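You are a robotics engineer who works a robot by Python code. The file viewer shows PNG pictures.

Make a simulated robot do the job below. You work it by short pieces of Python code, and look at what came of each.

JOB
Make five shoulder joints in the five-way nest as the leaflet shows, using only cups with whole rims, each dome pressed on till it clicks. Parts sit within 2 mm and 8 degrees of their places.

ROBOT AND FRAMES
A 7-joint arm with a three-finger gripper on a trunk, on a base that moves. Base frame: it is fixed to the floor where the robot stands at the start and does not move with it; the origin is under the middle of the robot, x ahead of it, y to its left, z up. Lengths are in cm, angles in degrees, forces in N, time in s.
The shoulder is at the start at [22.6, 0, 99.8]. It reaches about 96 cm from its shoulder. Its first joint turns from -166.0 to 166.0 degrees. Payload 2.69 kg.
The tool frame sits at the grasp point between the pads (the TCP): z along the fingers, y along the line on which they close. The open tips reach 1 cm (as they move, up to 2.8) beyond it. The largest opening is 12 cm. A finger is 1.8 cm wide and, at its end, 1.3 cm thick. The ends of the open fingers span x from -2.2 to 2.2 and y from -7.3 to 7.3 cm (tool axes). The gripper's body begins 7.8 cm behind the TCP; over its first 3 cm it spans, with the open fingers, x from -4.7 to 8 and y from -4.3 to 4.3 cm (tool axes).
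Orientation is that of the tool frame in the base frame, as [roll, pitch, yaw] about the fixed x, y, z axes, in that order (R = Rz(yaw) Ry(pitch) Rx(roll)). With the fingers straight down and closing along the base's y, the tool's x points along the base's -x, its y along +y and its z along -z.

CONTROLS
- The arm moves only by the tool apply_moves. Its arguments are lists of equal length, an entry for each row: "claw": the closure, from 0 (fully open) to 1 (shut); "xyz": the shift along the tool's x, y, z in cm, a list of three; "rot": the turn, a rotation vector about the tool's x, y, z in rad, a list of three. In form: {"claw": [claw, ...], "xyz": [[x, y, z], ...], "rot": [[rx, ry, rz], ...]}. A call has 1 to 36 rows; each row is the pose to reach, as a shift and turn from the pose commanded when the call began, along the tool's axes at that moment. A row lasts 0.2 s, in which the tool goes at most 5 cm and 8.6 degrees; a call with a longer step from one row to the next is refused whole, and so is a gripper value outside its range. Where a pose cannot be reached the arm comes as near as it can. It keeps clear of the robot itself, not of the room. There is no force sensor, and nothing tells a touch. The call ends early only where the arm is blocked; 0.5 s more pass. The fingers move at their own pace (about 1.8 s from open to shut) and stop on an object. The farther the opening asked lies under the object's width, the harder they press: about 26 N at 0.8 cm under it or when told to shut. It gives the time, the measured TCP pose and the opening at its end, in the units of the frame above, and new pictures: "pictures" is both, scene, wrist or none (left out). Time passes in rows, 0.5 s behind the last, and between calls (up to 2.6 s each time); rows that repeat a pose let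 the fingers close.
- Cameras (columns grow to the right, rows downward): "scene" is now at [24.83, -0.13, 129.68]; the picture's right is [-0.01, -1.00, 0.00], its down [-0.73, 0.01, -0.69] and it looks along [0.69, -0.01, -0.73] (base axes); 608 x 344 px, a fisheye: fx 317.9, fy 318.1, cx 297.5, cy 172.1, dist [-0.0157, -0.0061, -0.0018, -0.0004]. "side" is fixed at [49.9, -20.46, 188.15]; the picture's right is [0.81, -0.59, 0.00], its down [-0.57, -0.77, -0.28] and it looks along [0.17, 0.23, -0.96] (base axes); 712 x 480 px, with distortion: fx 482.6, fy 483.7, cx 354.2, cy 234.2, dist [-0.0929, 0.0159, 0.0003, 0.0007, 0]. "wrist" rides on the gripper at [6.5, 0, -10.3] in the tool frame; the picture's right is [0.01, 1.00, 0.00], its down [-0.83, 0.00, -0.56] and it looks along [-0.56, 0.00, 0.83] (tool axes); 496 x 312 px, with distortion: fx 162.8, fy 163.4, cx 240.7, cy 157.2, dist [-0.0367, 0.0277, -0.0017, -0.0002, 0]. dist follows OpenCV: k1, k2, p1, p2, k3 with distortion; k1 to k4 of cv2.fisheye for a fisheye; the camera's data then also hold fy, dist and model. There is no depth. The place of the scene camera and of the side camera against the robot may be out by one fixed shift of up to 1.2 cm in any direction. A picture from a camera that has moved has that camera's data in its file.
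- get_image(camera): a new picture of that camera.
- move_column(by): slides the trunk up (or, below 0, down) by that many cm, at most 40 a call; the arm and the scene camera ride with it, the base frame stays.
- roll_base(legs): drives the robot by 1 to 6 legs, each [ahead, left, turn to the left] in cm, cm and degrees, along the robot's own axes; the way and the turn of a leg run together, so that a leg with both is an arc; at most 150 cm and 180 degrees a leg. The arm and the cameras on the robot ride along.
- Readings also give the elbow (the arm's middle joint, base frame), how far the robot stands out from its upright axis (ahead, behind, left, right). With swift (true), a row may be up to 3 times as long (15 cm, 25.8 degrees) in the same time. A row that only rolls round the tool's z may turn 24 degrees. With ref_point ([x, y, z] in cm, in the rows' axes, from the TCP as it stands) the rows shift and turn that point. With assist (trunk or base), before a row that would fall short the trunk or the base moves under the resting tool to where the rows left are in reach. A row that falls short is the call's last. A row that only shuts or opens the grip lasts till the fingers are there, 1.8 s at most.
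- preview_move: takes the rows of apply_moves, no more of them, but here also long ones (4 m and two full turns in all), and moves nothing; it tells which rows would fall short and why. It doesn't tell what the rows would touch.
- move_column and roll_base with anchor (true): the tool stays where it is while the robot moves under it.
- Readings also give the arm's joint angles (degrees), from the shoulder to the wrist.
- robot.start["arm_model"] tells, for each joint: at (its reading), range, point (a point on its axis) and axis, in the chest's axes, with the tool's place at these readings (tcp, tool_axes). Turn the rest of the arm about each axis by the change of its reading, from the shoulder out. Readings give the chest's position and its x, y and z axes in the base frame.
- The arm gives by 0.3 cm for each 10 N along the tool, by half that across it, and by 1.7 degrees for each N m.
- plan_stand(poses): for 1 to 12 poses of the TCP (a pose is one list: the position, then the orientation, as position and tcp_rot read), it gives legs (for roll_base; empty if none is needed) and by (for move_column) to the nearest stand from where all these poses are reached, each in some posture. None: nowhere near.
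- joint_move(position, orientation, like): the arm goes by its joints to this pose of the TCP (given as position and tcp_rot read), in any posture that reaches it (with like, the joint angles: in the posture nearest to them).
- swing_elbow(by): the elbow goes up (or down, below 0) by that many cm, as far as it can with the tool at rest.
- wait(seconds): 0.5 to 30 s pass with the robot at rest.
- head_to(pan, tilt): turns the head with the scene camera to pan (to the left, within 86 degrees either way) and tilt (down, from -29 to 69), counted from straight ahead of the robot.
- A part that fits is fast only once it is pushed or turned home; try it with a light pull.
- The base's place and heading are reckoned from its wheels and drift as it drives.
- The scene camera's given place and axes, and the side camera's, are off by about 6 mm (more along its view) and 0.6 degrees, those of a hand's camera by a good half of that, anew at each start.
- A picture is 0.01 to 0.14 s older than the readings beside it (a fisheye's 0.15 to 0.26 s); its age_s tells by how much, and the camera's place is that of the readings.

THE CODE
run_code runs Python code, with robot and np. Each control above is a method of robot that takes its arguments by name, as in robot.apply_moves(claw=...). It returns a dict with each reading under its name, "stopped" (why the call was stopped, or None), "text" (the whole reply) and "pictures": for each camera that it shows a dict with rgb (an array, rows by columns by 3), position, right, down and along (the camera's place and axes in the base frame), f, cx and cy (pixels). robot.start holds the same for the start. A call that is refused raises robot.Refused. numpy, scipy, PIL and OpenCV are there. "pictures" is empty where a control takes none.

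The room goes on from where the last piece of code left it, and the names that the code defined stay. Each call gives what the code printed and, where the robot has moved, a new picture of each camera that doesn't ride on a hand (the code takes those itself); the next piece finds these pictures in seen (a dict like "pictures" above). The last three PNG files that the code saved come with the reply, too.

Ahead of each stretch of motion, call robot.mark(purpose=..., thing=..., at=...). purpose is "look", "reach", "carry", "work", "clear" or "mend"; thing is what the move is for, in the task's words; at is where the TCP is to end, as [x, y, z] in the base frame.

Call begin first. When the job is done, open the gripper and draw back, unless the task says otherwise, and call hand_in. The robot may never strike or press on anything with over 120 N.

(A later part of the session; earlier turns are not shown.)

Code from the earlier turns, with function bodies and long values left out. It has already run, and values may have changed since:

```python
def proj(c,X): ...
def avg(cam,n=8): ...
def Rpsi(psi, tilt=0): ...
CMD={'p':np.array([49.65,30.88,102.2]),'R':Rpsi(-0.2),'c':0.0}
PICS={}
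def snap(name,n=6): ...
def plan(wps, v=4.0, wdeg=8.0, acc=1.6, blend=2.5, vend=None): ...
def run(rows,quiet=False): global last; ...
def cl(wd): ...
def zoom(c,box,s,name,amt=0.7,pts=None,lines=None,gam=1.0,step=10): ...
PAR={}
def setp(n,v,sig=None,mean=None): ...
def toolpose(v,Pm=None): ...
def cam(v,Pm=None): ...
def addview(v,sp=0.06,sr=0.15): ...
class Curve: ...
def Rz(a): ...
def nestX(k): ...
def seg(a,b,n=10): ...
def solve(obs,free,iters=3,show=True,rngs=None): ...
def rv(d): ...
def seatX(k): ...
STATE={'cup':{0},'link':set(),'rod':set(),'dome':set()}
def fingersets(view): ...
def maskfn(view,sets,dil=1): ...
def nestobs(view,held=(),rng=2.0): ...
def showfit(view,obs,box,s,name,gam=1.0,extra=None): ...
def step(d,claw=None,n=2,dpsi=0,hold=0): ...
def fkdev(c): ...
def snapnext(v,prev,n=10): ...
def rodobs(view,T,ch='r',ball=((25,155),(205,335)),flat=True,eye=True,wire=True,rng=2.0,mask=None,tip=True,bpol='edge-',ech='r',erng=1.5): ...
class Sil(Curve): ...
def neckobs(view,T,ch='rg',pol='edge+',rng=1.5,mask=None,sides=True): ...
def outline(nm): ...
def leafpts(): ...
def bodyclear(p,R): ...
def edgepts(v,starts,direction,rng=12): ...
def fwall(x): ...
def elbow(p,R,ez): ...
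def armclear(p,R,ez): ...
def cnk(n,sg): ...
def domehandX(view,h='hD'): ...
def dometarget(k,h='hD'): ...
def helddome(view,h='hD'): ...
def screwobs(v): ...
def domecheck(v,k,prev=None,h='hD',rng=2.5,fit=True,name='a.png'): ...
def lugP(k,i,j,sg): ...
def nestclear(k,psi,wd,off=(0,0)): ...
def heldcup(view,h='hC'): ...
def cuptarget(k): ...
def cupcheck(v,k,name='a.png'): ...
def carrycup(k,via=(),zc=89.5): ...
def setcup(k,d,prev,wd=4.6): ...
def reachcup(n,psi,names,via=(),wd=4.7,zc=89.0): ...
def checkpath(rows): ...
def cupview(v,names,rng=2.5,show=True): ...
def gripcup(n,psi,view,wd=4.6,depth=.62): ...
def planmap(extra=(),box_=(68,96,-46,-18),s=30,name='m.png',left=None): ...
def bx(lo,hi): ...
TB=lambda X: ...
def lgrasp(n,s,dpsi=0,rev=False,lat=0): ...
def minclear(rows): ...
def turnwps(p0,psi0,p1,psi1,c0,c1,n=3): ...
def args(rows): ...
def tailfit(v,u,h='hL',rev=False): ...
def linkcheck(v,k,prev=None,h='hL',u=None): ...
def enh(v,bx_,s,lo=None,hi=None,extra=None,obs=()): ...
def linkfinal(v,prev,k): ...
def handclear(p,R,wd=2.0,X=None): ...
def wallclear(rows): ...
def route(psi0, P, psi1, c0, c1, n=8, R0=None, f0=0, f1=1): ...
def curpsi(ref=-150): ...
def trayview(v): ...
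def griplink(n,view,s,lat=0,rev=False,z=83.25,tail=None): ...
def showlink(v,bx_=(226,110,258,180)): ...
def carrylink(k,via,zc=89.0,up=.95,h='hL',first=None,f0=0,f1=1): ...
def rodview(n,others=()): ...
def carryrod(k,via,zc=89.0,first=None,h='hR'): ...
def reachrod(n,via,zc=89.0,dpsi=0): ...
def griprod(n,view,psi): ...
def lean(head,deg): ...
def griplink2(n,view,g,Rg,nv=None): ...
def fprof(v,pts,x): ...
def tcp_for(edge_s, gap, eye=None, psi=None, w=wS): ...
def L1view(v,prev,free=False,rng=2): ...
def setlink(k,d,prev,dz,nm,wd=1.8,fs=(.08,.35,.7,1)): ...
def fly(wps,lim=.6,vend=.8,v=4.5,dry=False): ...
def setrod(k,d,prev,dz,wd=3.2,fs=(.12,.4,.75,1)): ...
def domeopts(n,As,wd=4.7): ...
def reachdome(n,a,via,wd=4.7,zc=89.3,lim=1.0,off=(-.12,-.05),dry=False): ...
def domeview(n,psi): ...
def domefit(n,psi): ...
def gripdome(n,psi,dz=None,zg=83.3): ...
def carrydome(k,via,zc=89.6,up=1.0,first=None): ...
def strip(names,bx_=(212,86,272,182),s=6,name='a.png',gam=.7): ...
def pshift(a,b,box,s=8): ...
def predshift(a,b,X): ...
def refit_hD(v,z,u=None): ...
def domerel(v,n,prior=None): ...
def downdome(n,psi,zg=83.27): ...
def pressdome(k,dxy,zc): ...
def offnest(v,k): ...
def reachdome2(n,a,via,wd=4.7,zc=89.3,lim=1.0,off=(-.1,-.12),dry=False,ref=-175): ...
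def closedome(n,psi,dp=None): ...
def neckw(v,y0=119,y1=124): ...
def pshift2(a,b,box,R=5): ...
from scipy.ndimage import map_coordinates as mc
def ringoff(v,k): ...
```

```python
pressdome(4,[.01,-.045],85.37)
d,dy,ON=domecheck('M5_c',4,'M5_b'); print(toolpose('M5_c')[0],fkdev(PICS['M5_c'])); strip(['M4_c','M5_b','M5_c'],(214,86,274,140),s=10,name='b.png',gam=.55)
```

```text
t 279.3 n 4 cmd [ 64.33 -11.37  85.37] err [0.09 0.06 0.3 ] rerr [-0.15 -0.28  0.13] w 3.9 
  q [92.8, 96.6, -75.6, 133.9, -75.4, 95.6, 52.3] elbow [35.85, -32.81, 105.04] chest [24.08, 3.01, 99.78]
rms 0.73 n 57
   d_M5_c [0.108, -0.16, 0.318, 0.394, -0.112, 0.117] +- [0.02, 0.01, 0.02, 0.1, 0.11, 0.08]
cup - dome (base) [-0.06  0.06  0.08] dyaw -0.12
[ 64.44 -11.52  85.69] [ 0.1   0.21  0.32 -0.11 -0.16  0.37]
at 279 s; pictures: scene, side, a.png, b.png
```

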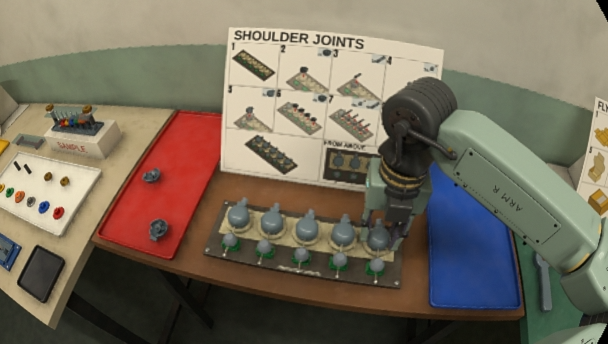

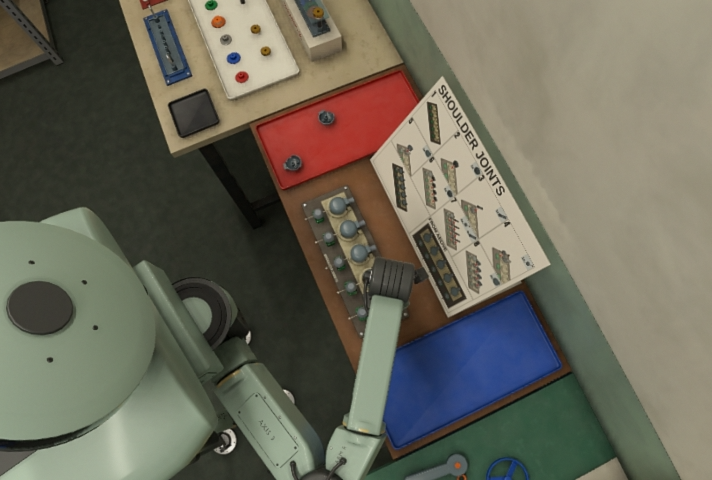

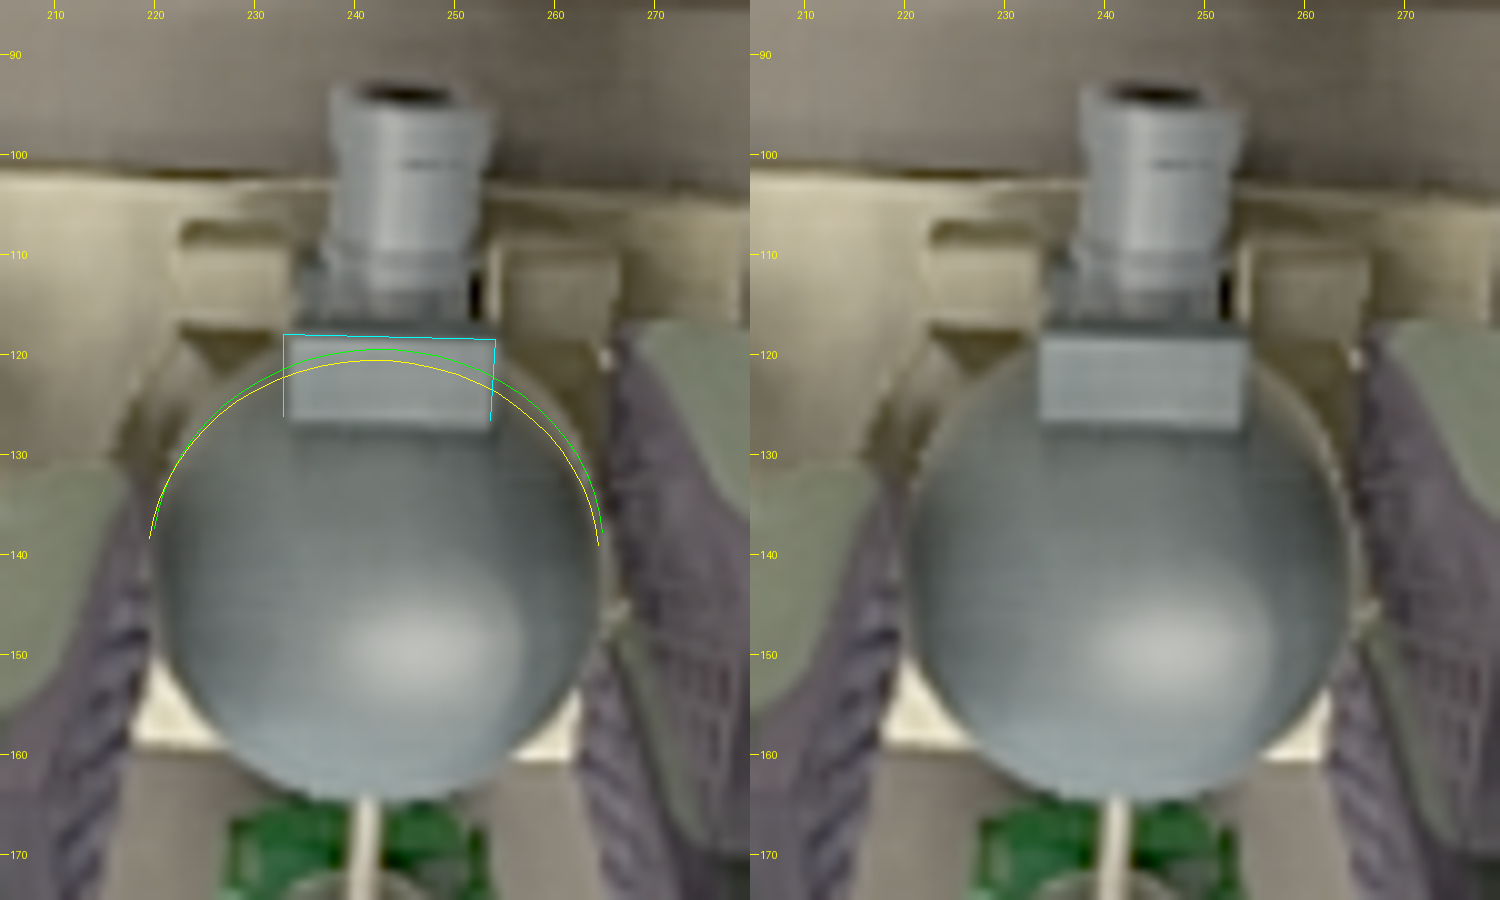

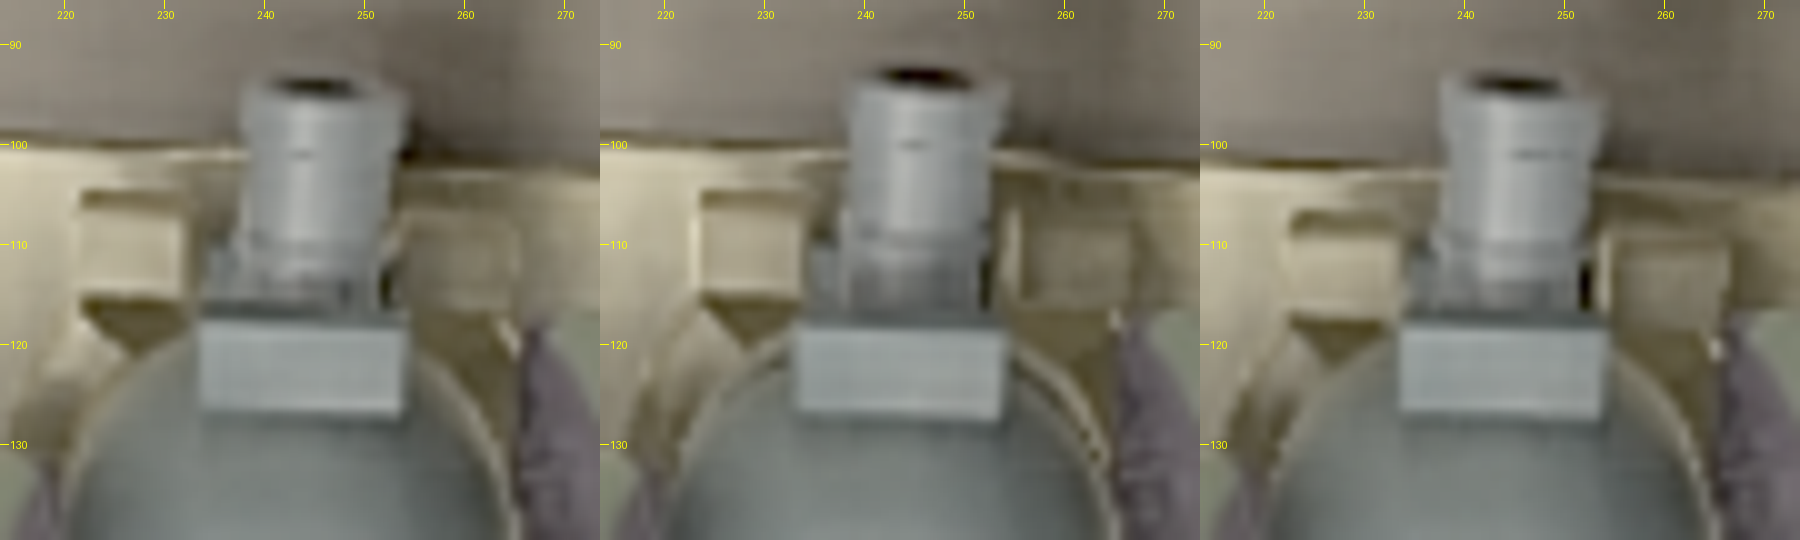

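```python
robot.mark(purpose='work',thing='light pull to try dome 5',at=[64.35,-11.5,86.2])
step([-.06,0.01,.86],n=2)
d,dy,ON=domecheck('M5_d',4,'M5_b'); print(toolpose('M5_d')[0],offnest('M5_d',4)); pair=('M5_c','M5_d')
print('tail',pshift(*pair,(239,90,252,102)),'neck',pshift(*pair,(234,116,254,131)),'nest',pshift(*pair,(214,95,234,112)))
strip(['M5_b','M5_c','M5_d'],(214,86,274,140),s=10,name='b.png',gam=.55)
```

```text
t 280.1 n 2 cmd [ 64.27 -11.36  86.23] err [-0.01  0.01 -0.05] rerr [-0.12 -0.08  0.23] w 3.84 
  q [92.9, 97.0, -74.9, 133.7, -74.5, 95.9, 52.3] elbow [35.72, -33.0, 104.97] chest [24.11, 3.0, 99.8]
rms 0.52 n 63
   d_M5_d [0.067, -0.175, -0.144, 0.426, -0.037, 0.056] +- [0.02, 0.01, 0.02, 0.1, 0.11, 0.08]
cup - dome (base) [ 0.04  0.06 -0.32] dyaw -0.06
[ 64.34 -11.53  86.09] [ 0.01 -0.04 83.27]
tail [0.99 0.1  0.1 ] neck [0.99 0.1  0.1 ] nest [ 0.97 -0.2  -2.4 ]
at 280 s; pictures: scene, side, a.png, b.png
```

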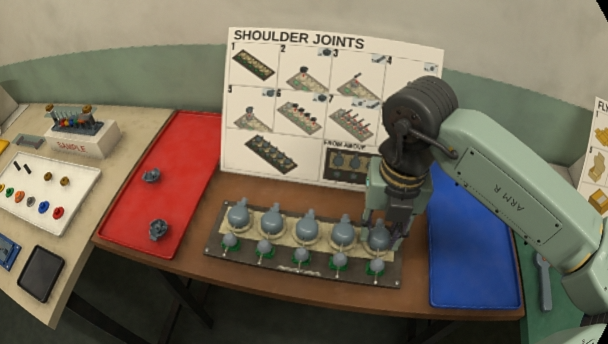

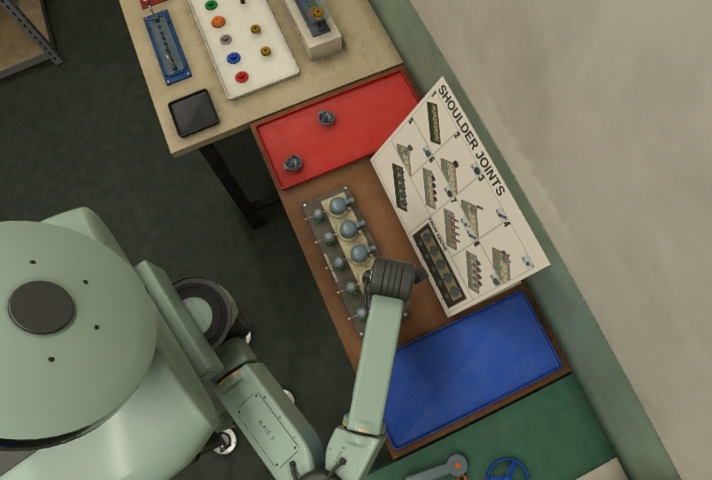

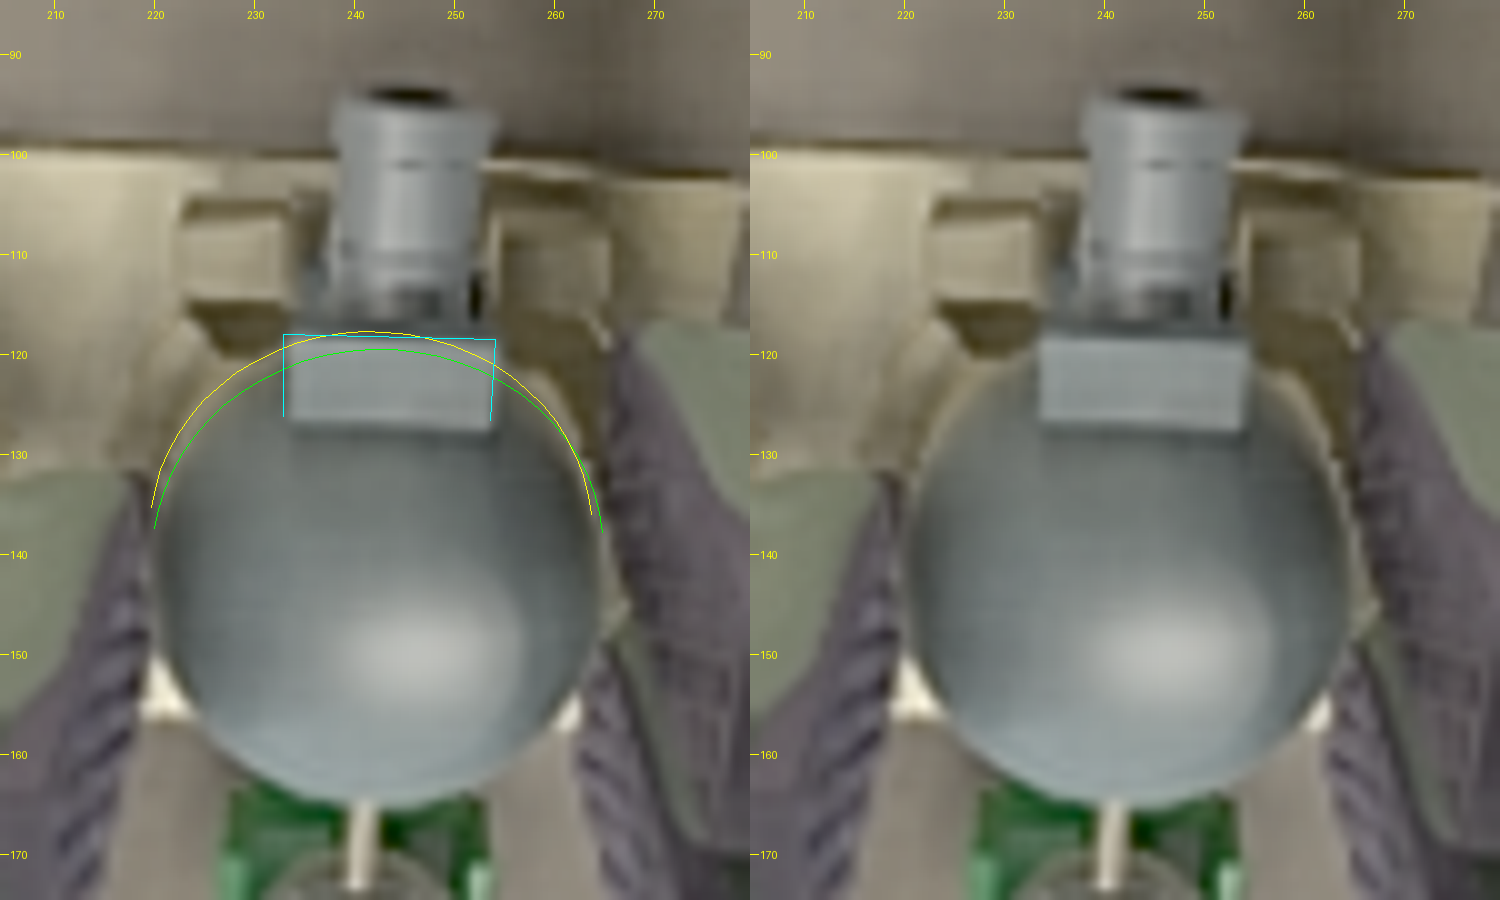

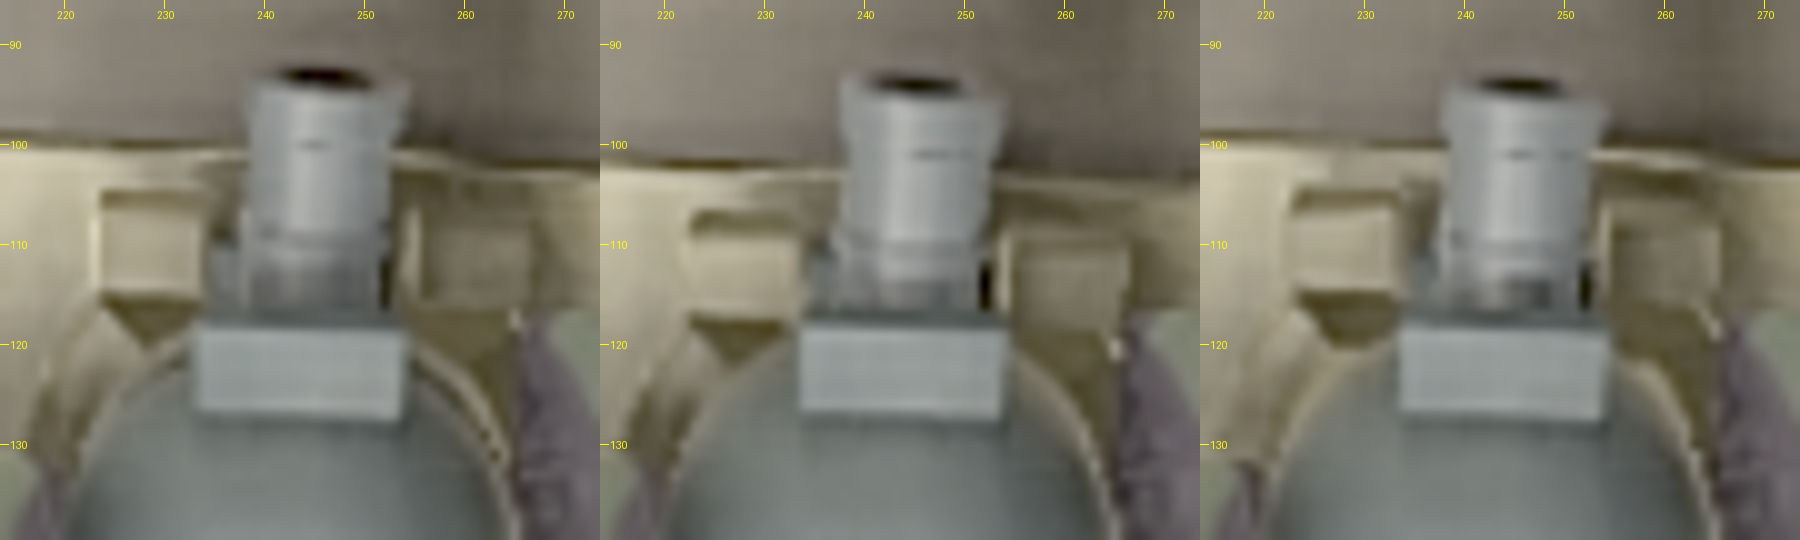

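```python
robot.mark(purpose='work',thing='set joint 5 back in its pocket',at=[64.33,-11.5,85.72])
step([0,.02,-.46],n=2)
d,dy,ON=domecheck('M5_e',4,'M5_d'); e=offnest('M5_e',4); print(toolpose('M5_e')[0],e)
if np.hypot(*e[:2])<.1 and e[2]<82.97:
    robot.mark(purpose='clear',thing='joint 5',at=[64.33,-11.5,85.72]); run([(CMD['p'].copy(),CMD['R'].copy(),cl(4.7))]); STATE['dome'].add(4)
    snapnext('M5_f','M5_e'); pair=('M5_e','M5_f')
    print('tail',pshift(*pair,(239,90,252,102)),'neck',pshift(*pair,(234,116,254,131)),'nest',pshift(*pair,(214,95,234,112)))
    strip(['M5_e','M5_f'],(190,80,300,200),s=7,name='b.png')
```

```text
t 280.7 n 2 cmd [ 64.27 -11.34  85.77] err [ 0.01 -0.04  0.02] rerr [-0.13 -0.18  0.23] w 3.84 
  q [92.9, 96.7, -75.5, 133.9, -75.1, 95.6, 52.3] elbow [35.63, -32.82, 104.78] chest [24.1, 3.0, 99.81]
rms 0.65 n 60
   d_M5_e [0.071, -0.183, -0.083, 0.454, -0.055, 0.051] +- [0.02, 0.01, 0.02, 0.1, 0.11, 0.08]
cup - dome (base) [0.04 0.05 0.08] dyaw -0.05
[ 64.34 -11.52  85.69] [ 0.02 -0.02 82.87]
t 281.5 n 1 cmd [ 64.27 -11.34  85.77] err [ 0.06 -0.02 -0.01] rerr [-0.13 -0.18  0.23] w 4.69 
  q [93.0, 96.7, -75.6, 134.0, -75.3, 95.5, 52.3] elbow [35.94, -32.6, 104.58] chest [24.11, 3.0, 99.8]
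tail [0.99 0.2  0.6 ] neck [0.98 0.5  0.9 ] nest [ 0.98 -0.3   0.2 ]
at 282 s; pictures: scene, side, a.png, b.png
```

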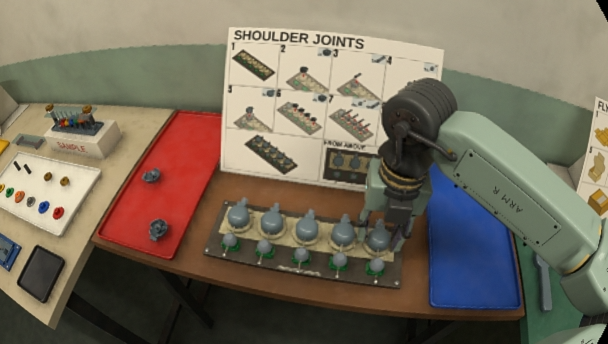

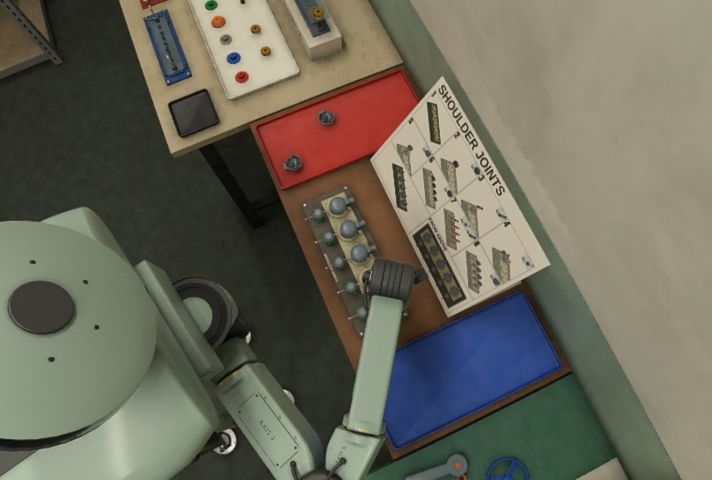

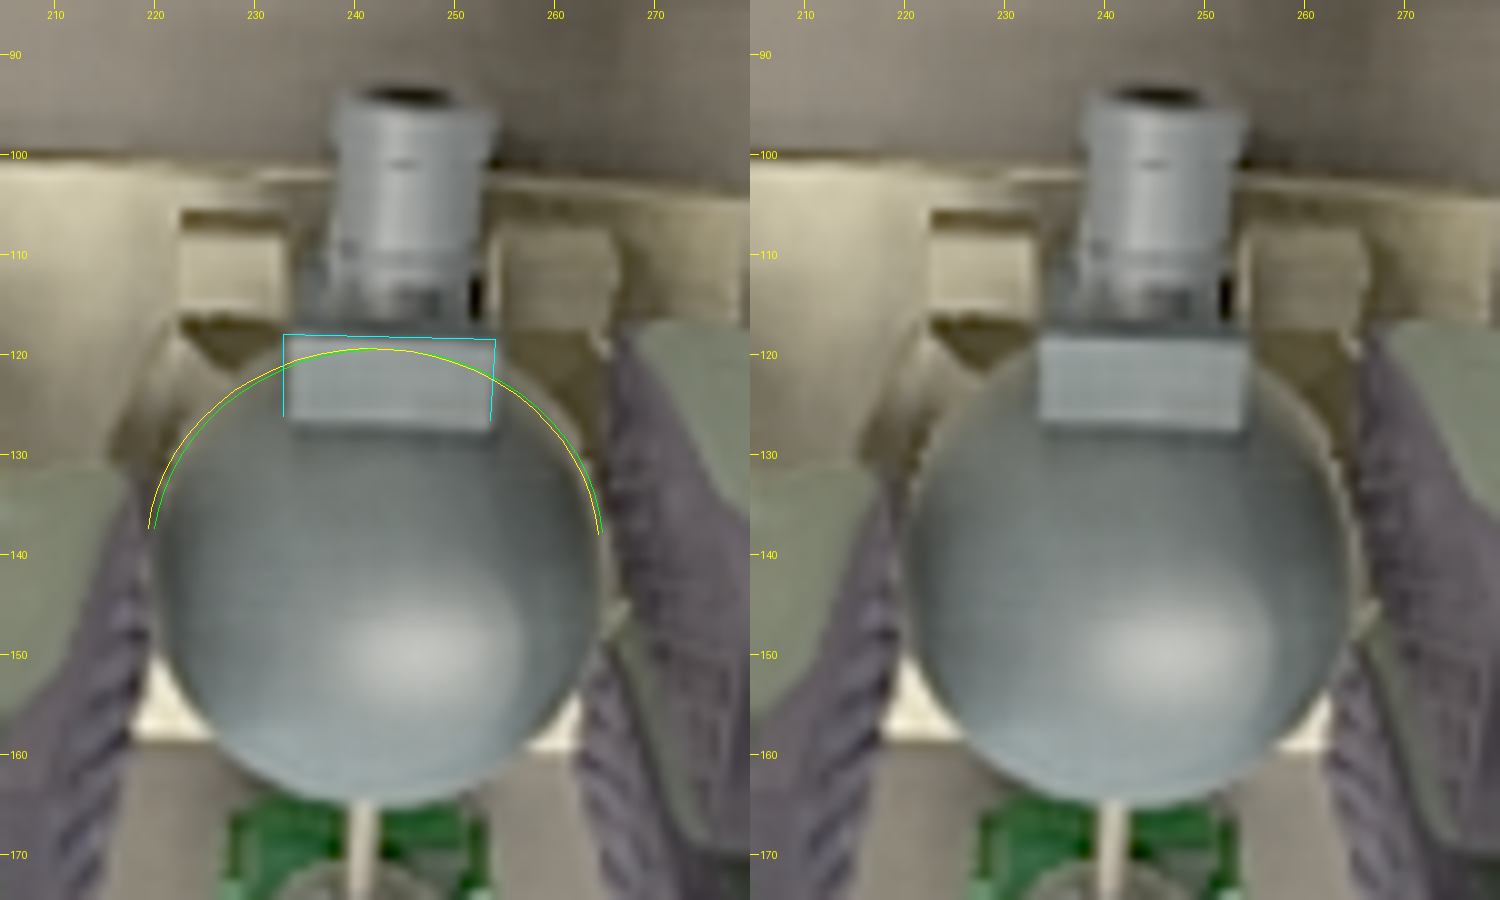

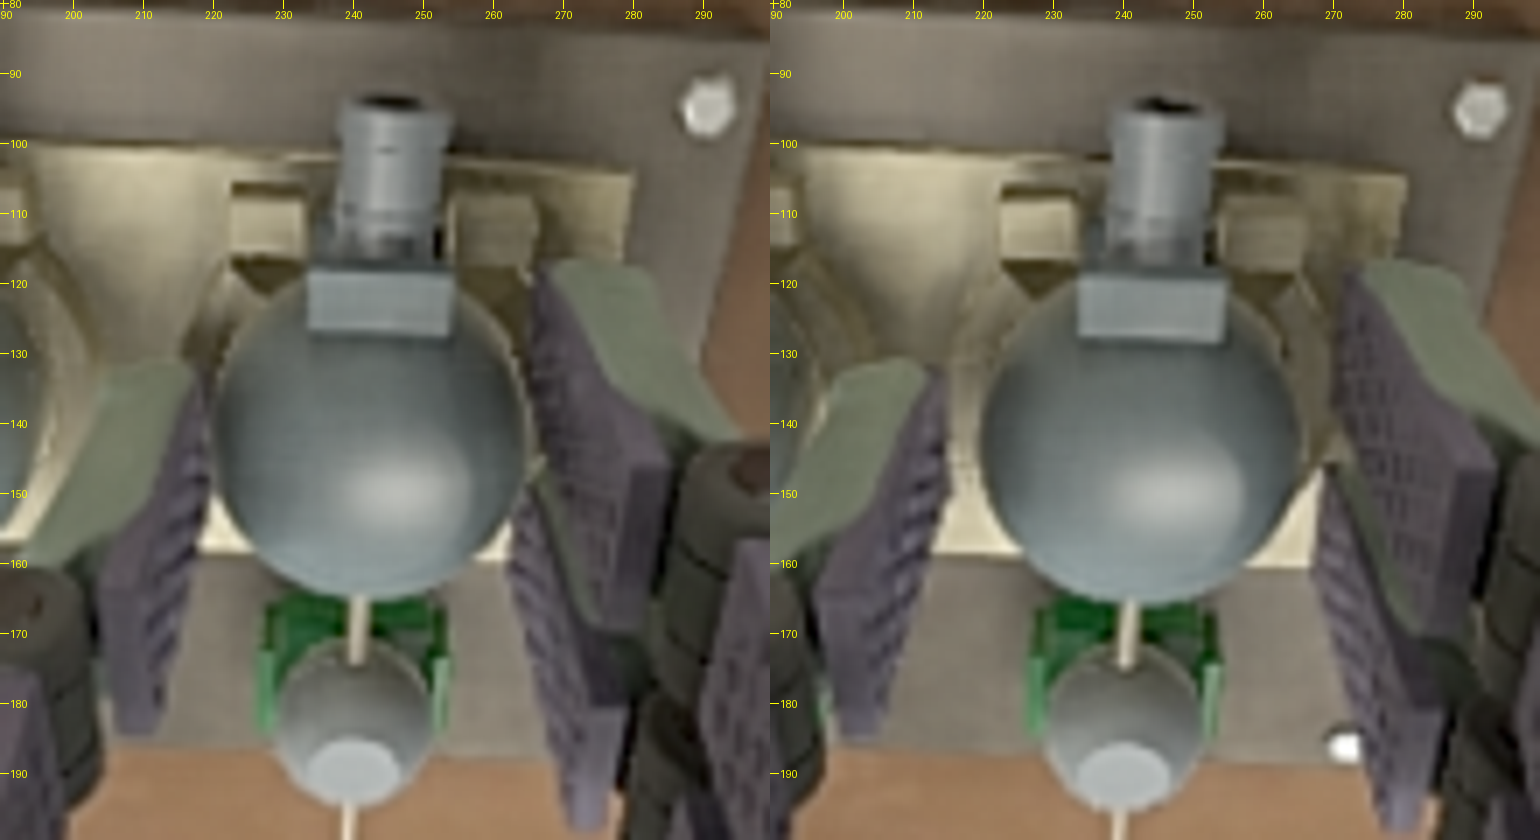

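```python
p0=CMD['p'].copy(); R0=CMD['R'].copy(); c0=CMD['c']; q=nestX(2)(PAR,[-3.8,0,95.5])[0]
robot.mark(purpose='clear',thing='five shoulder joints',at=[float(x) for x in q])
wps=[(p0+[0,0,3.2],R0,c0),(np.r_[p0[:2]+[-.2,1.5],91.3],R0,c0*.75),(q,Rpsi(-192.1),0.)]
rows=plan(wps,v=2.4,wdeg=8.45,vend=.8); print([ (np.round(r[0],1).tolist(),round(r[2],2)) for r in rows]); print(minclear(rows), robot.preview_move(**args(rows))['text'])
run(rows)
snap('FIN',16); PICS['scene_fin']=avg('scene',10); PICS['side_fin']=avg('side',10)
zoom(PICS['FIN'],(110,0,380,180),6,'a.png',gam=.8); zoom(PICS['scene_fin'],(190,130,440,300),6,'b.png',gam=.8)
```

```text
[([64.3, -11.3, 86.5], 0.61), ([64.3, -11.2, 88.6], 0.61), ([64.1, -10.2, 90.6], 0.5), ([64.0, -8.3, 91.9], 0.4), ([63.8, -6.2, 92.7], 0.31), ([63.6, -4.0, 93.5], 0.22), ([63.4, -1.8, 94.3], 0.13), ([63.3, 0.0, 95.0], 0.06), ([63.2, 1.1, 95.4], 0.01), ([63.2, 1.5, 95.5], 0.0)]
{'body': 15.4, 'back': 17.7, 'cam': 10.8, 'fing': 10.5, 'wrist': 16.5, 'drum': 20.1, 'arm': 21.3, 'bw': 24.9}
10.5 every row is in reach
t 284.0 n 10 cmd [63.17  1.45 95.5 ] err [-0.03 -0.05 -0.09] rerr [ 0.25 -0.26 -0.1 ] w 12.01 
  q [78.6, 111.3, -61.5, 133.7, -55.3, 93.7, 73.9] elbow [43.61, -28.67, 114.3] chest [24.1, 2.99, 99.81]
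at 284 s; pictures: scene, side, a.png, b.png
```

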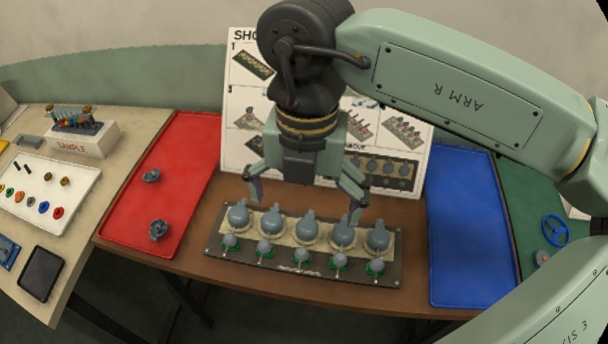

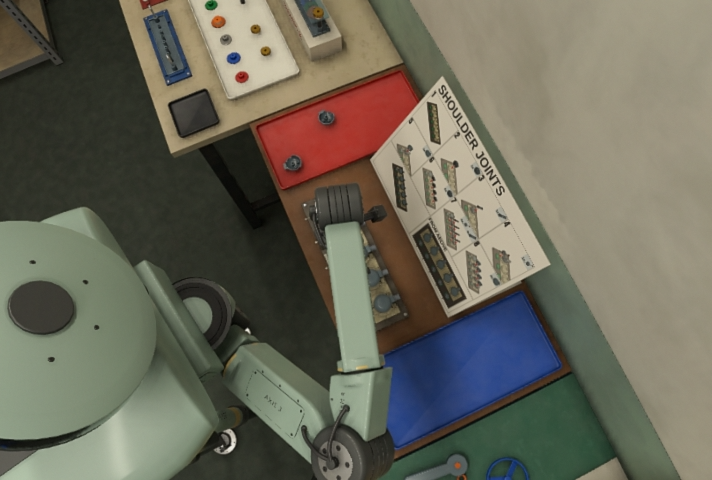

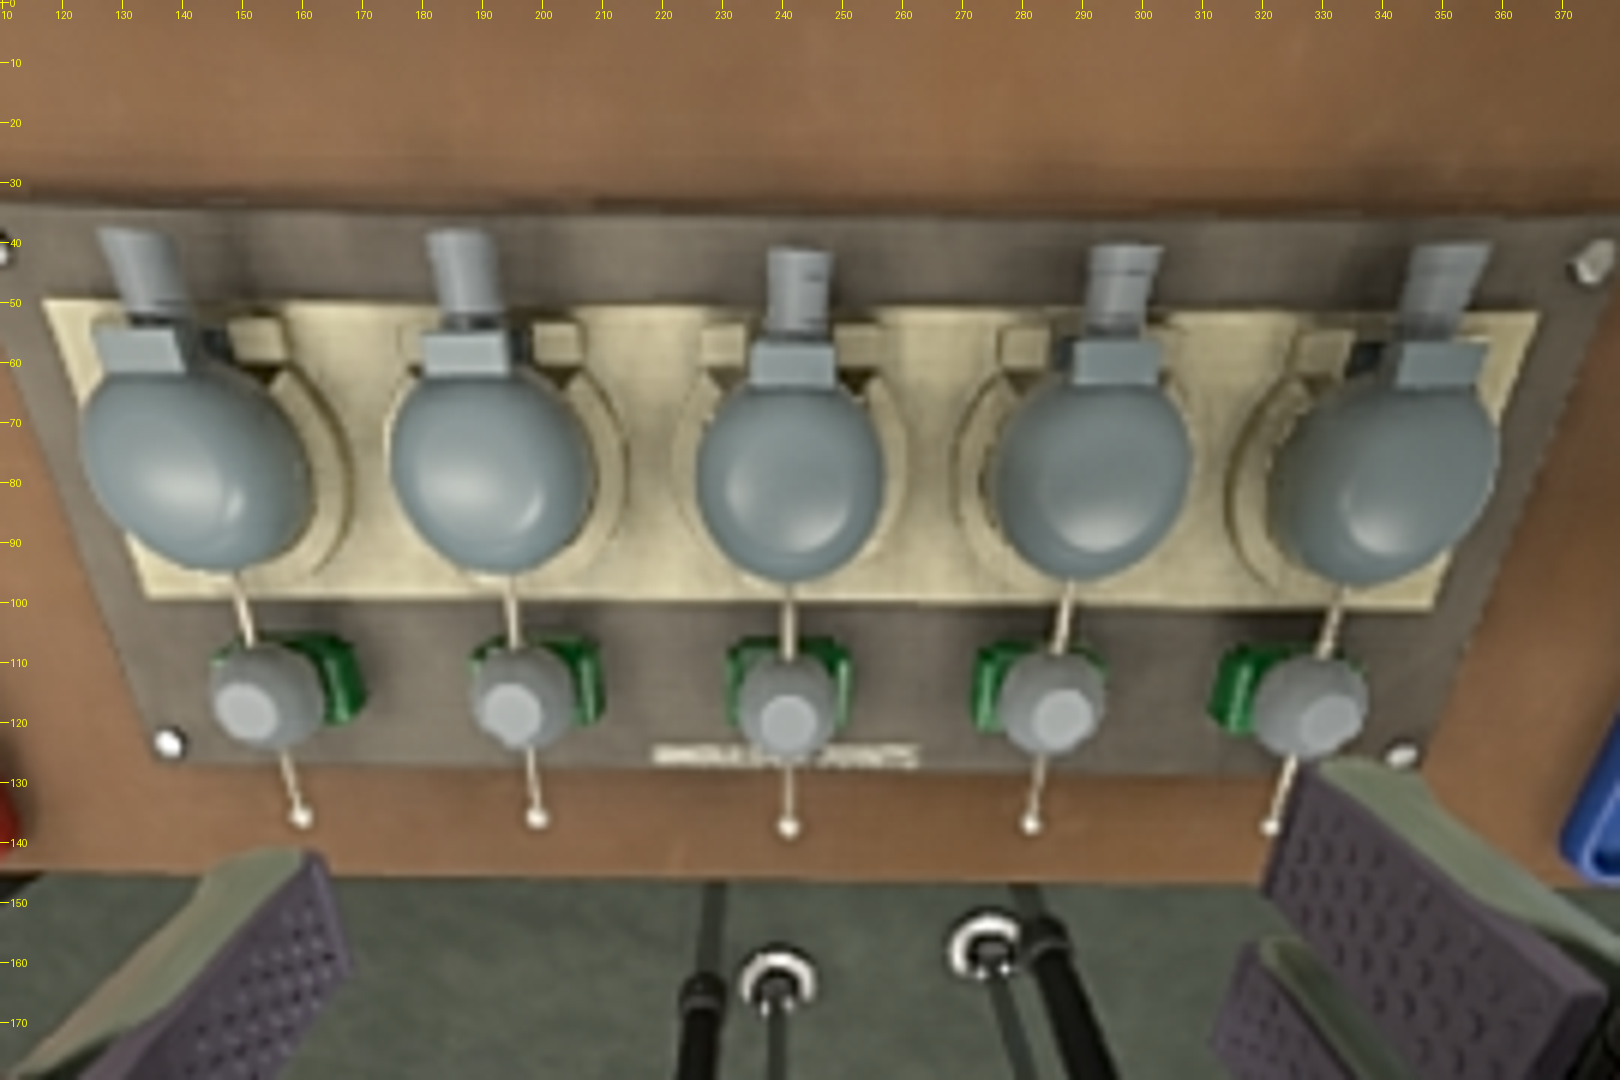

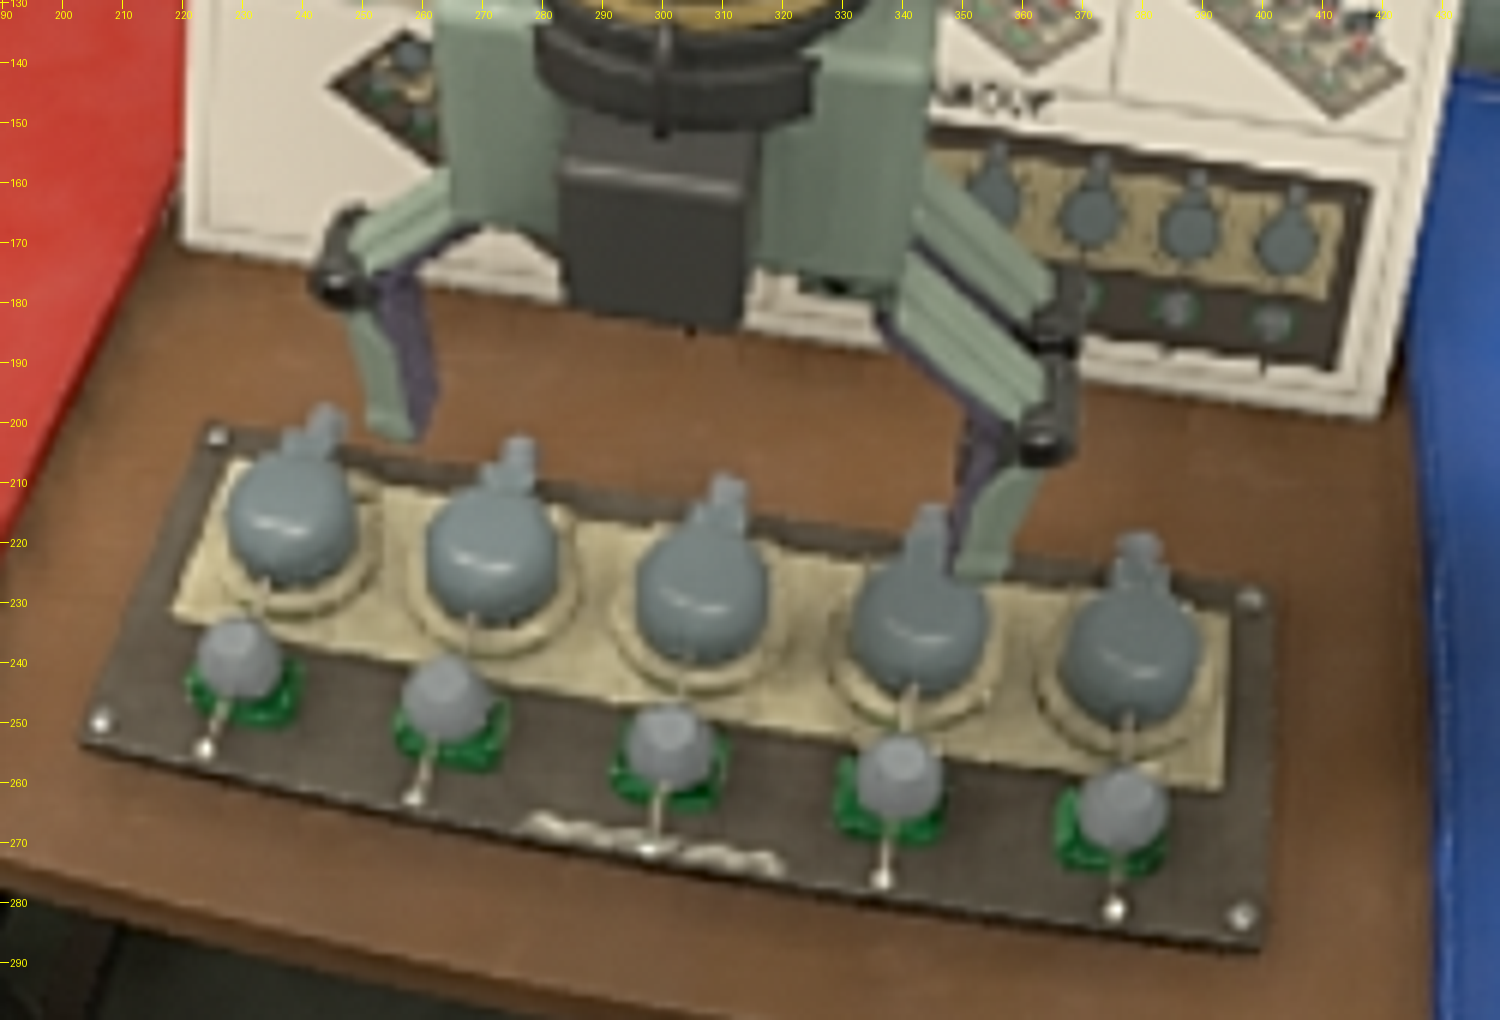

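```python
v='FIN'; addview(v,.2,.35)
print({k:np.round(PAR[k],3).tolist() for k in PAR if not k.startswith('d_')})
```

```text
{'he': [0.236, -0.214, 0.279, 0.012, 0.78, -0.131], 'intr': [-0.456, -0.587, -1.187], 'rim': [1.896], 'sock': [-0.307, 1.21, 0.006, 0.253], 'cboss': [0.178, -0.322, 0.34, 0.471], 'fboss': [-1.059, -0.129, 0.271, 0.2], 'zrim': [81.921], 'cupA': [67.15, 28.7, 170.0], 'cupB': [68.765, 37.203, -123.055], 'cupC': [73.201, 30.754, -21.449], 'cupD': [74.45, 35.717, -8.2], 'cupE': [79.154, 26.338, -121.667], 'cupF': [80.803, 34.115, 91.999], 'cupG': [99.266, 23.875, 85.575], 'pad': [0.891, 1.305, 4.717, 0.15], 'zt_start2': [0.977], 'zt_look1': [2.052], 'zt_E_hover': [2.71], 'nest': [69.495, 12.821, -12.108], 'pitch': [6.221], 'ring': [2.601, 2.018, 82.115], 'floor': [1.531, 81.321], 'cream': [-3.003, 2.985, 3.187], 'crad': [-5.799, -4.111, 1.481, 82.308], 'dark': [-7.581, 4.624, 4.749, 80.825, 80.033], 'hE': [0.186, 0.048, -2.579, 2.098, -6.178, 1.904], 'screw': [-6.82, 3.803, 4.032, 81.174], 'ztray': [80.22], 'eye': [0.626, 0.3, 0.865], 'tube': [0.552, 3.864], 'L1': [82.746, -29.151, 129.958], 'L2': [88.492, -29.056, -136.99], 'L3': [86.039, -35.273, -44.342], 'L4': [74.551, -27.469, 131.48], 'L5': [72.708, -35.114, -63.609], 'ball': [1.18, 1.151, 0.665], 'reye': [3.911, 0.336, 0.95, 0.041], 'rtip': [-3.2, 0.95], 'R1': [56.693, -25.914, -100.179], 'R2': [66.249, -27.739, -111.851], 'R3': [64.141, -36.731, 22.998], 'R4': [80.363, -33.134, -123.557], 'R5': [80.191, -40.661, 158.152], 'pins': [0.164, 0.53, -1.096, 0.467, -0.29, 1.226, 0.31], 'rimio': [2.005, 1.812], 'hL': [-1.183, 0.0, -3.099, 0.219, 0.347, 0.112], 'hcup': [1.601], 'seat0': [0.003, 0.001, 0.007, -0.061, -0.196, -0.532], 'seat1': [-0.051, 0.052, 0.006, -0.04, 0.735, -0.465], 'seat2': [-0.046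, 0.036, -0.011, -0.341, 0.66, -1.932], 'seat3': [-0.048, -0.094, 0.005, -0.419, 0.411, 0.564], 'seat4': [0.049, 0.033, 0.022, -0.364, 0.455, 1.279], 'crad2': [1.466, -3.946, 81.852], 'sl0': [0.029, 0.004, 0.254, -0.737, -4.663, -0.033], 'sl1': [-0.008, -0.048, 0.128, 1.655, -4.101, 1.378], 'sl2': [-0.01, 0.02, 0.173, -0.007, -4.116, -0.869], 'sl3': [0.018, 0.012, 0.256, 0.386, -7.197, -1.58], 'sl4': [0.051, 0.026, 0.178, -0.124, -5.522, -1.537], 'flat': [1.038], 'hR': [0.023, 0.036, -2.313, 0.574, -0.018, 180.732], 'sr0': [0.076, 0.014, 0.19, 0.668, 0.643, -0.254], 'sr1': [-0.052, 0.085, 0.212, 1.071, 0.432, 0.235], 'sr2': [-0.034, 0.005, 0.171, 0.843, 0.168, 0.426], 'sr3': [0.027, -0.061, 0.171, 1.177, 0.84, -0.916], 'sr4': [0.114, 0.022, 0.235, 0.466, 1.345, -0.097], 'lfBL': [83.376, 18.687, 80.322], 'lfBR': [74.504, -22.675, 80.4], 'lfTR': [89.336, -25.782, 106.387], 'lfTL': [98.102, 15.445, 106.589], 'dsh': [2.005, 1.603, 3.965], 'dneck': [2.503, 0.803, 1.171], 'domea': [85.215, 23.413, 97.706], 'domeb': [86.553, 32.74, 66.604], 'domec': [93.04, 23.182, 12.801], 'domed': [93.095, 32.096, 36.417], 'domee': [99.104, 30.612, -92.333], 'trayR': [83.496, 29.449, -12.239], 'trayB': [69.906, -32.831, -12.411], 'tsz': [20.633, 9.598, 81.098], 'cneck': [2.476, 0.79, -0.657], 'hD': [0.045, 0.045, -2.82, 0.0, 0.0, 179.2], 'lug': [1.976, 2.65, 0.94, 1.893, 82.109], 'hC': [0.012, 0.027, -2.218, 0.092, -0.019, 0.254], 'hD1': [-0.074, 0.036, -2.947, 0.281, -0.992, 203.634]}
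at 284 s; pictures: none, as the robot has not moved
```

```python
ON=nestobs(v,rng=2.5)+screwobs(v); solve(ON,['d_'+v],show=False); ON=nestobs(v,rng=1.5)+screwobs(v); solve(ON,['d_'+v])
ALL=list(ON)
for k in range(5):
    nm='fin%d'%k; setp(nm,[0,0,0,0,0,0],[.3,.3,.003,.05,.05,5])
    def T(Pm,X,k=k,nm=nm):
        h=Pm[nm]; return nestX(k)(Pm,(np.atleast_2d(X)-[0,0,.1])@(Rz(h[5])@rv([h[3],h[4],0])).T+h[:3]+[0,0,82.922])
    S=Sil(v,T,'edge+','rb',rng=2.2,zmin=-1,thr=5) if False else None
    try:
        S=Sil(v,T,'edge-','br',rng=2.2,zmin=-1,thr=5); N=neckobs(v,T,ch='g',pol='edge-',rng=2,sides=False)
        solve([S]+N,[nm]); ALL+=[S]+N
    except Exception as e: print(k,e)
showfit(v,ALL,(110,25,380,145),6,'a.png',gam=.8)
```

```text
rms 0.8 n 141
   d_FIN [0.009, -0.042, -0.157, 0.058, -0.055, 0.009] +- [0.06, 0.03, 0.02, 0.1, 0.23, 0.04]
rms 0.97 n 44
   fin0 [0.061, -0.116, -0.0, 0.005, -0.007, -0.222] +- [0.01, 0.01, 0.0, 0.05, 0.05, 1.78]
rms 0.72 n 44
   fin1 [0.03, 0.012, -0.001, 0.0, -0.007, 3.066] +- [0.01, 0.01, 0.0, 0.05, 0.05, 1.84]
rms 0.63 n 46
   fin2 [-0.105, 0.025, -0.001, -0.0, -0.003, -0.653] +- [0.01, 0.01, 0.0, 0.05, 0.05, 1.79]
rms 0.71 n 43
   fin3 [0.035, -0.003, -0.0, -0.001, -0.005, 1.301] +- [0.01, 0.01, 0.0, 0.05, 0.05, 2.08]
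rms 0.95 n 36
   fin4 [0.046, 0.113, 0.0, -0.003, 0.004, 4.685] +- [0.01, 0.01, 0.0, 0.05, 0.05, 1.93]
at 284 s; pictures: a.png
```

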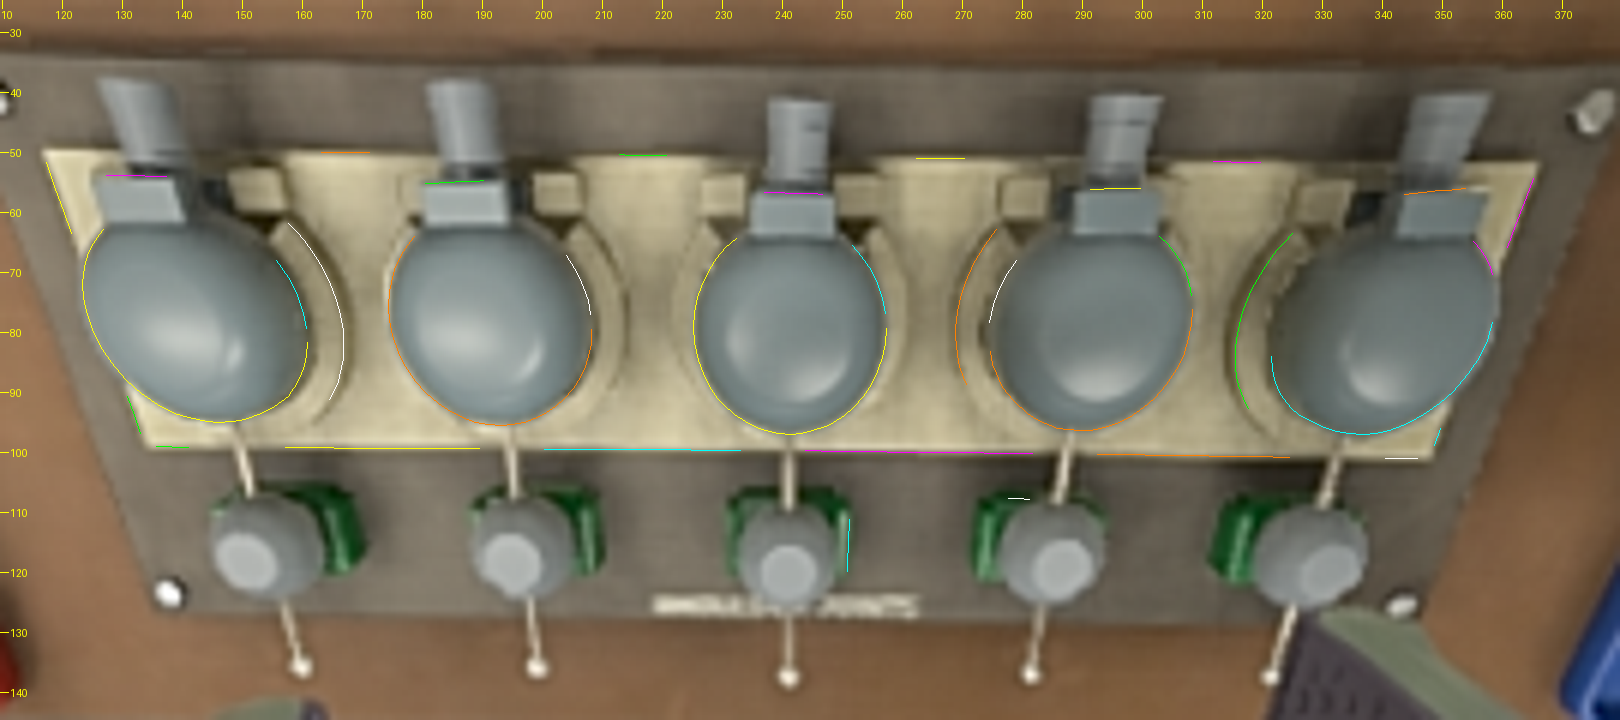

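```python
m=maskfn(v,fingersets(v),1); RO=[]
for k in range(5):
    nm='fr%d'%k; setp(nm,[0,0,0,0,0,0],[.3,.3,.02,.5,.5,3])
    def T(Pm,X,k=k,nm=nm):
        h=Pm[nm]; return nestX(k)(Pm,(np.atleast_2d(X)-[0,0,Pm['ball'][1]])@(Rz(h[5])@rv([h[3],h[4],0])).T+h[:3]+[-4.99,0,82.922+.19])
    O=rodobs(v,T,ball=None,eye=False,wire=False,rng=2,mask=m); O.append(Curve(v,lambda Pm,T=T:T(Pm,seg([1.6,0,Pm['ball'][1]],[2.6,0,Pm['ball'][1]],6)),'ridge','r',2,thr=4)); solve(O,[nm]); RO+=O
showfit(v,RO,(135,85,350,145),8,'a.png',gam=.8)
# link tails: end edge and sides
c=cam(v); im=np.asarray(PICS[v]['rgb'],float); ch=im[...,2]-.6*im[...,0]
for k in range(5):
    xs=np.arange(3.4,4.8,.01); P=[]
    for y in (-.25,0,.25):
        uv=proj(c,nestX(k)(PAR,np.c_[xs,y+0*xs,83.35+.5+0*xs])); g=mc(im.mean(2),[uv[:,1],uv[:,0]],order=3); P.append(xs[np.argmin(np.gradient(g))])
    ys=np.arange(-1.1,1.1,.01); uv=proj(c,nestX(k)(PAR,np.c_[3.55+0*ys,ys,83.3+0*ys])); g=np.gradient(mc(im[...,2],[uv[:,1],uv[:,0]],order=3)); a=ys[np.argmax(g*(ys<-.3))]; b=ys[np.argmin(g*(ys>.3))]
    print(k,'tail end x',np.round(np.mean(P),2),'tail y',round((a+b)/2,2),'width',round(b-a,2))
```

```text
rms 0.61 n 33
   fr0 [0.155, -0.067, 0.0, 0.142, -0.026, 0.084] +- [0.02, 0.02, 0.02, 0.46, 0.48, 0.47]
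rms 0.92 n 33
   fr1 [0.155, 0.075, 0.001, 0.024, -0.033, -0.304] +- [0.02, 0.01, 0.02, 0.46, 0.48, 0.4]
rms 0.55 n 29
   fr2 [-0.024, 0.004, -0.001, -0.036, -0.134, 0.666] +- [0.02, 0.01, 0.02, 0.46, 0.48, 0.39]
rms 0.78 n 31
   fr3 [0.131, 0.01, 0.002, 0.156, 0.041, -0.201] +- [0.02, 0.01, 0.02, 0.46, 0.48, 0.4]
rms 1.42 n 27
   fr4 [0.127, 0.044, 0.001, -0.059, -0.03, 0.554] +- [0.02, 0.02, 0.02, 0.48, 0.48, 0.68]
0 tail end x 4.28 tail y -0.08 width 0.96
1 tail end x 4.08 tail y -0.02 width 1.15
2 tail end x 3.84 tail y -0.08 width 1.14
3 tail end x 3.98 tail y 0.03 width 1.15
4 tail end x 4.12 tail y 0.17 width 1.29
at 284 s; pictures: a.png
```

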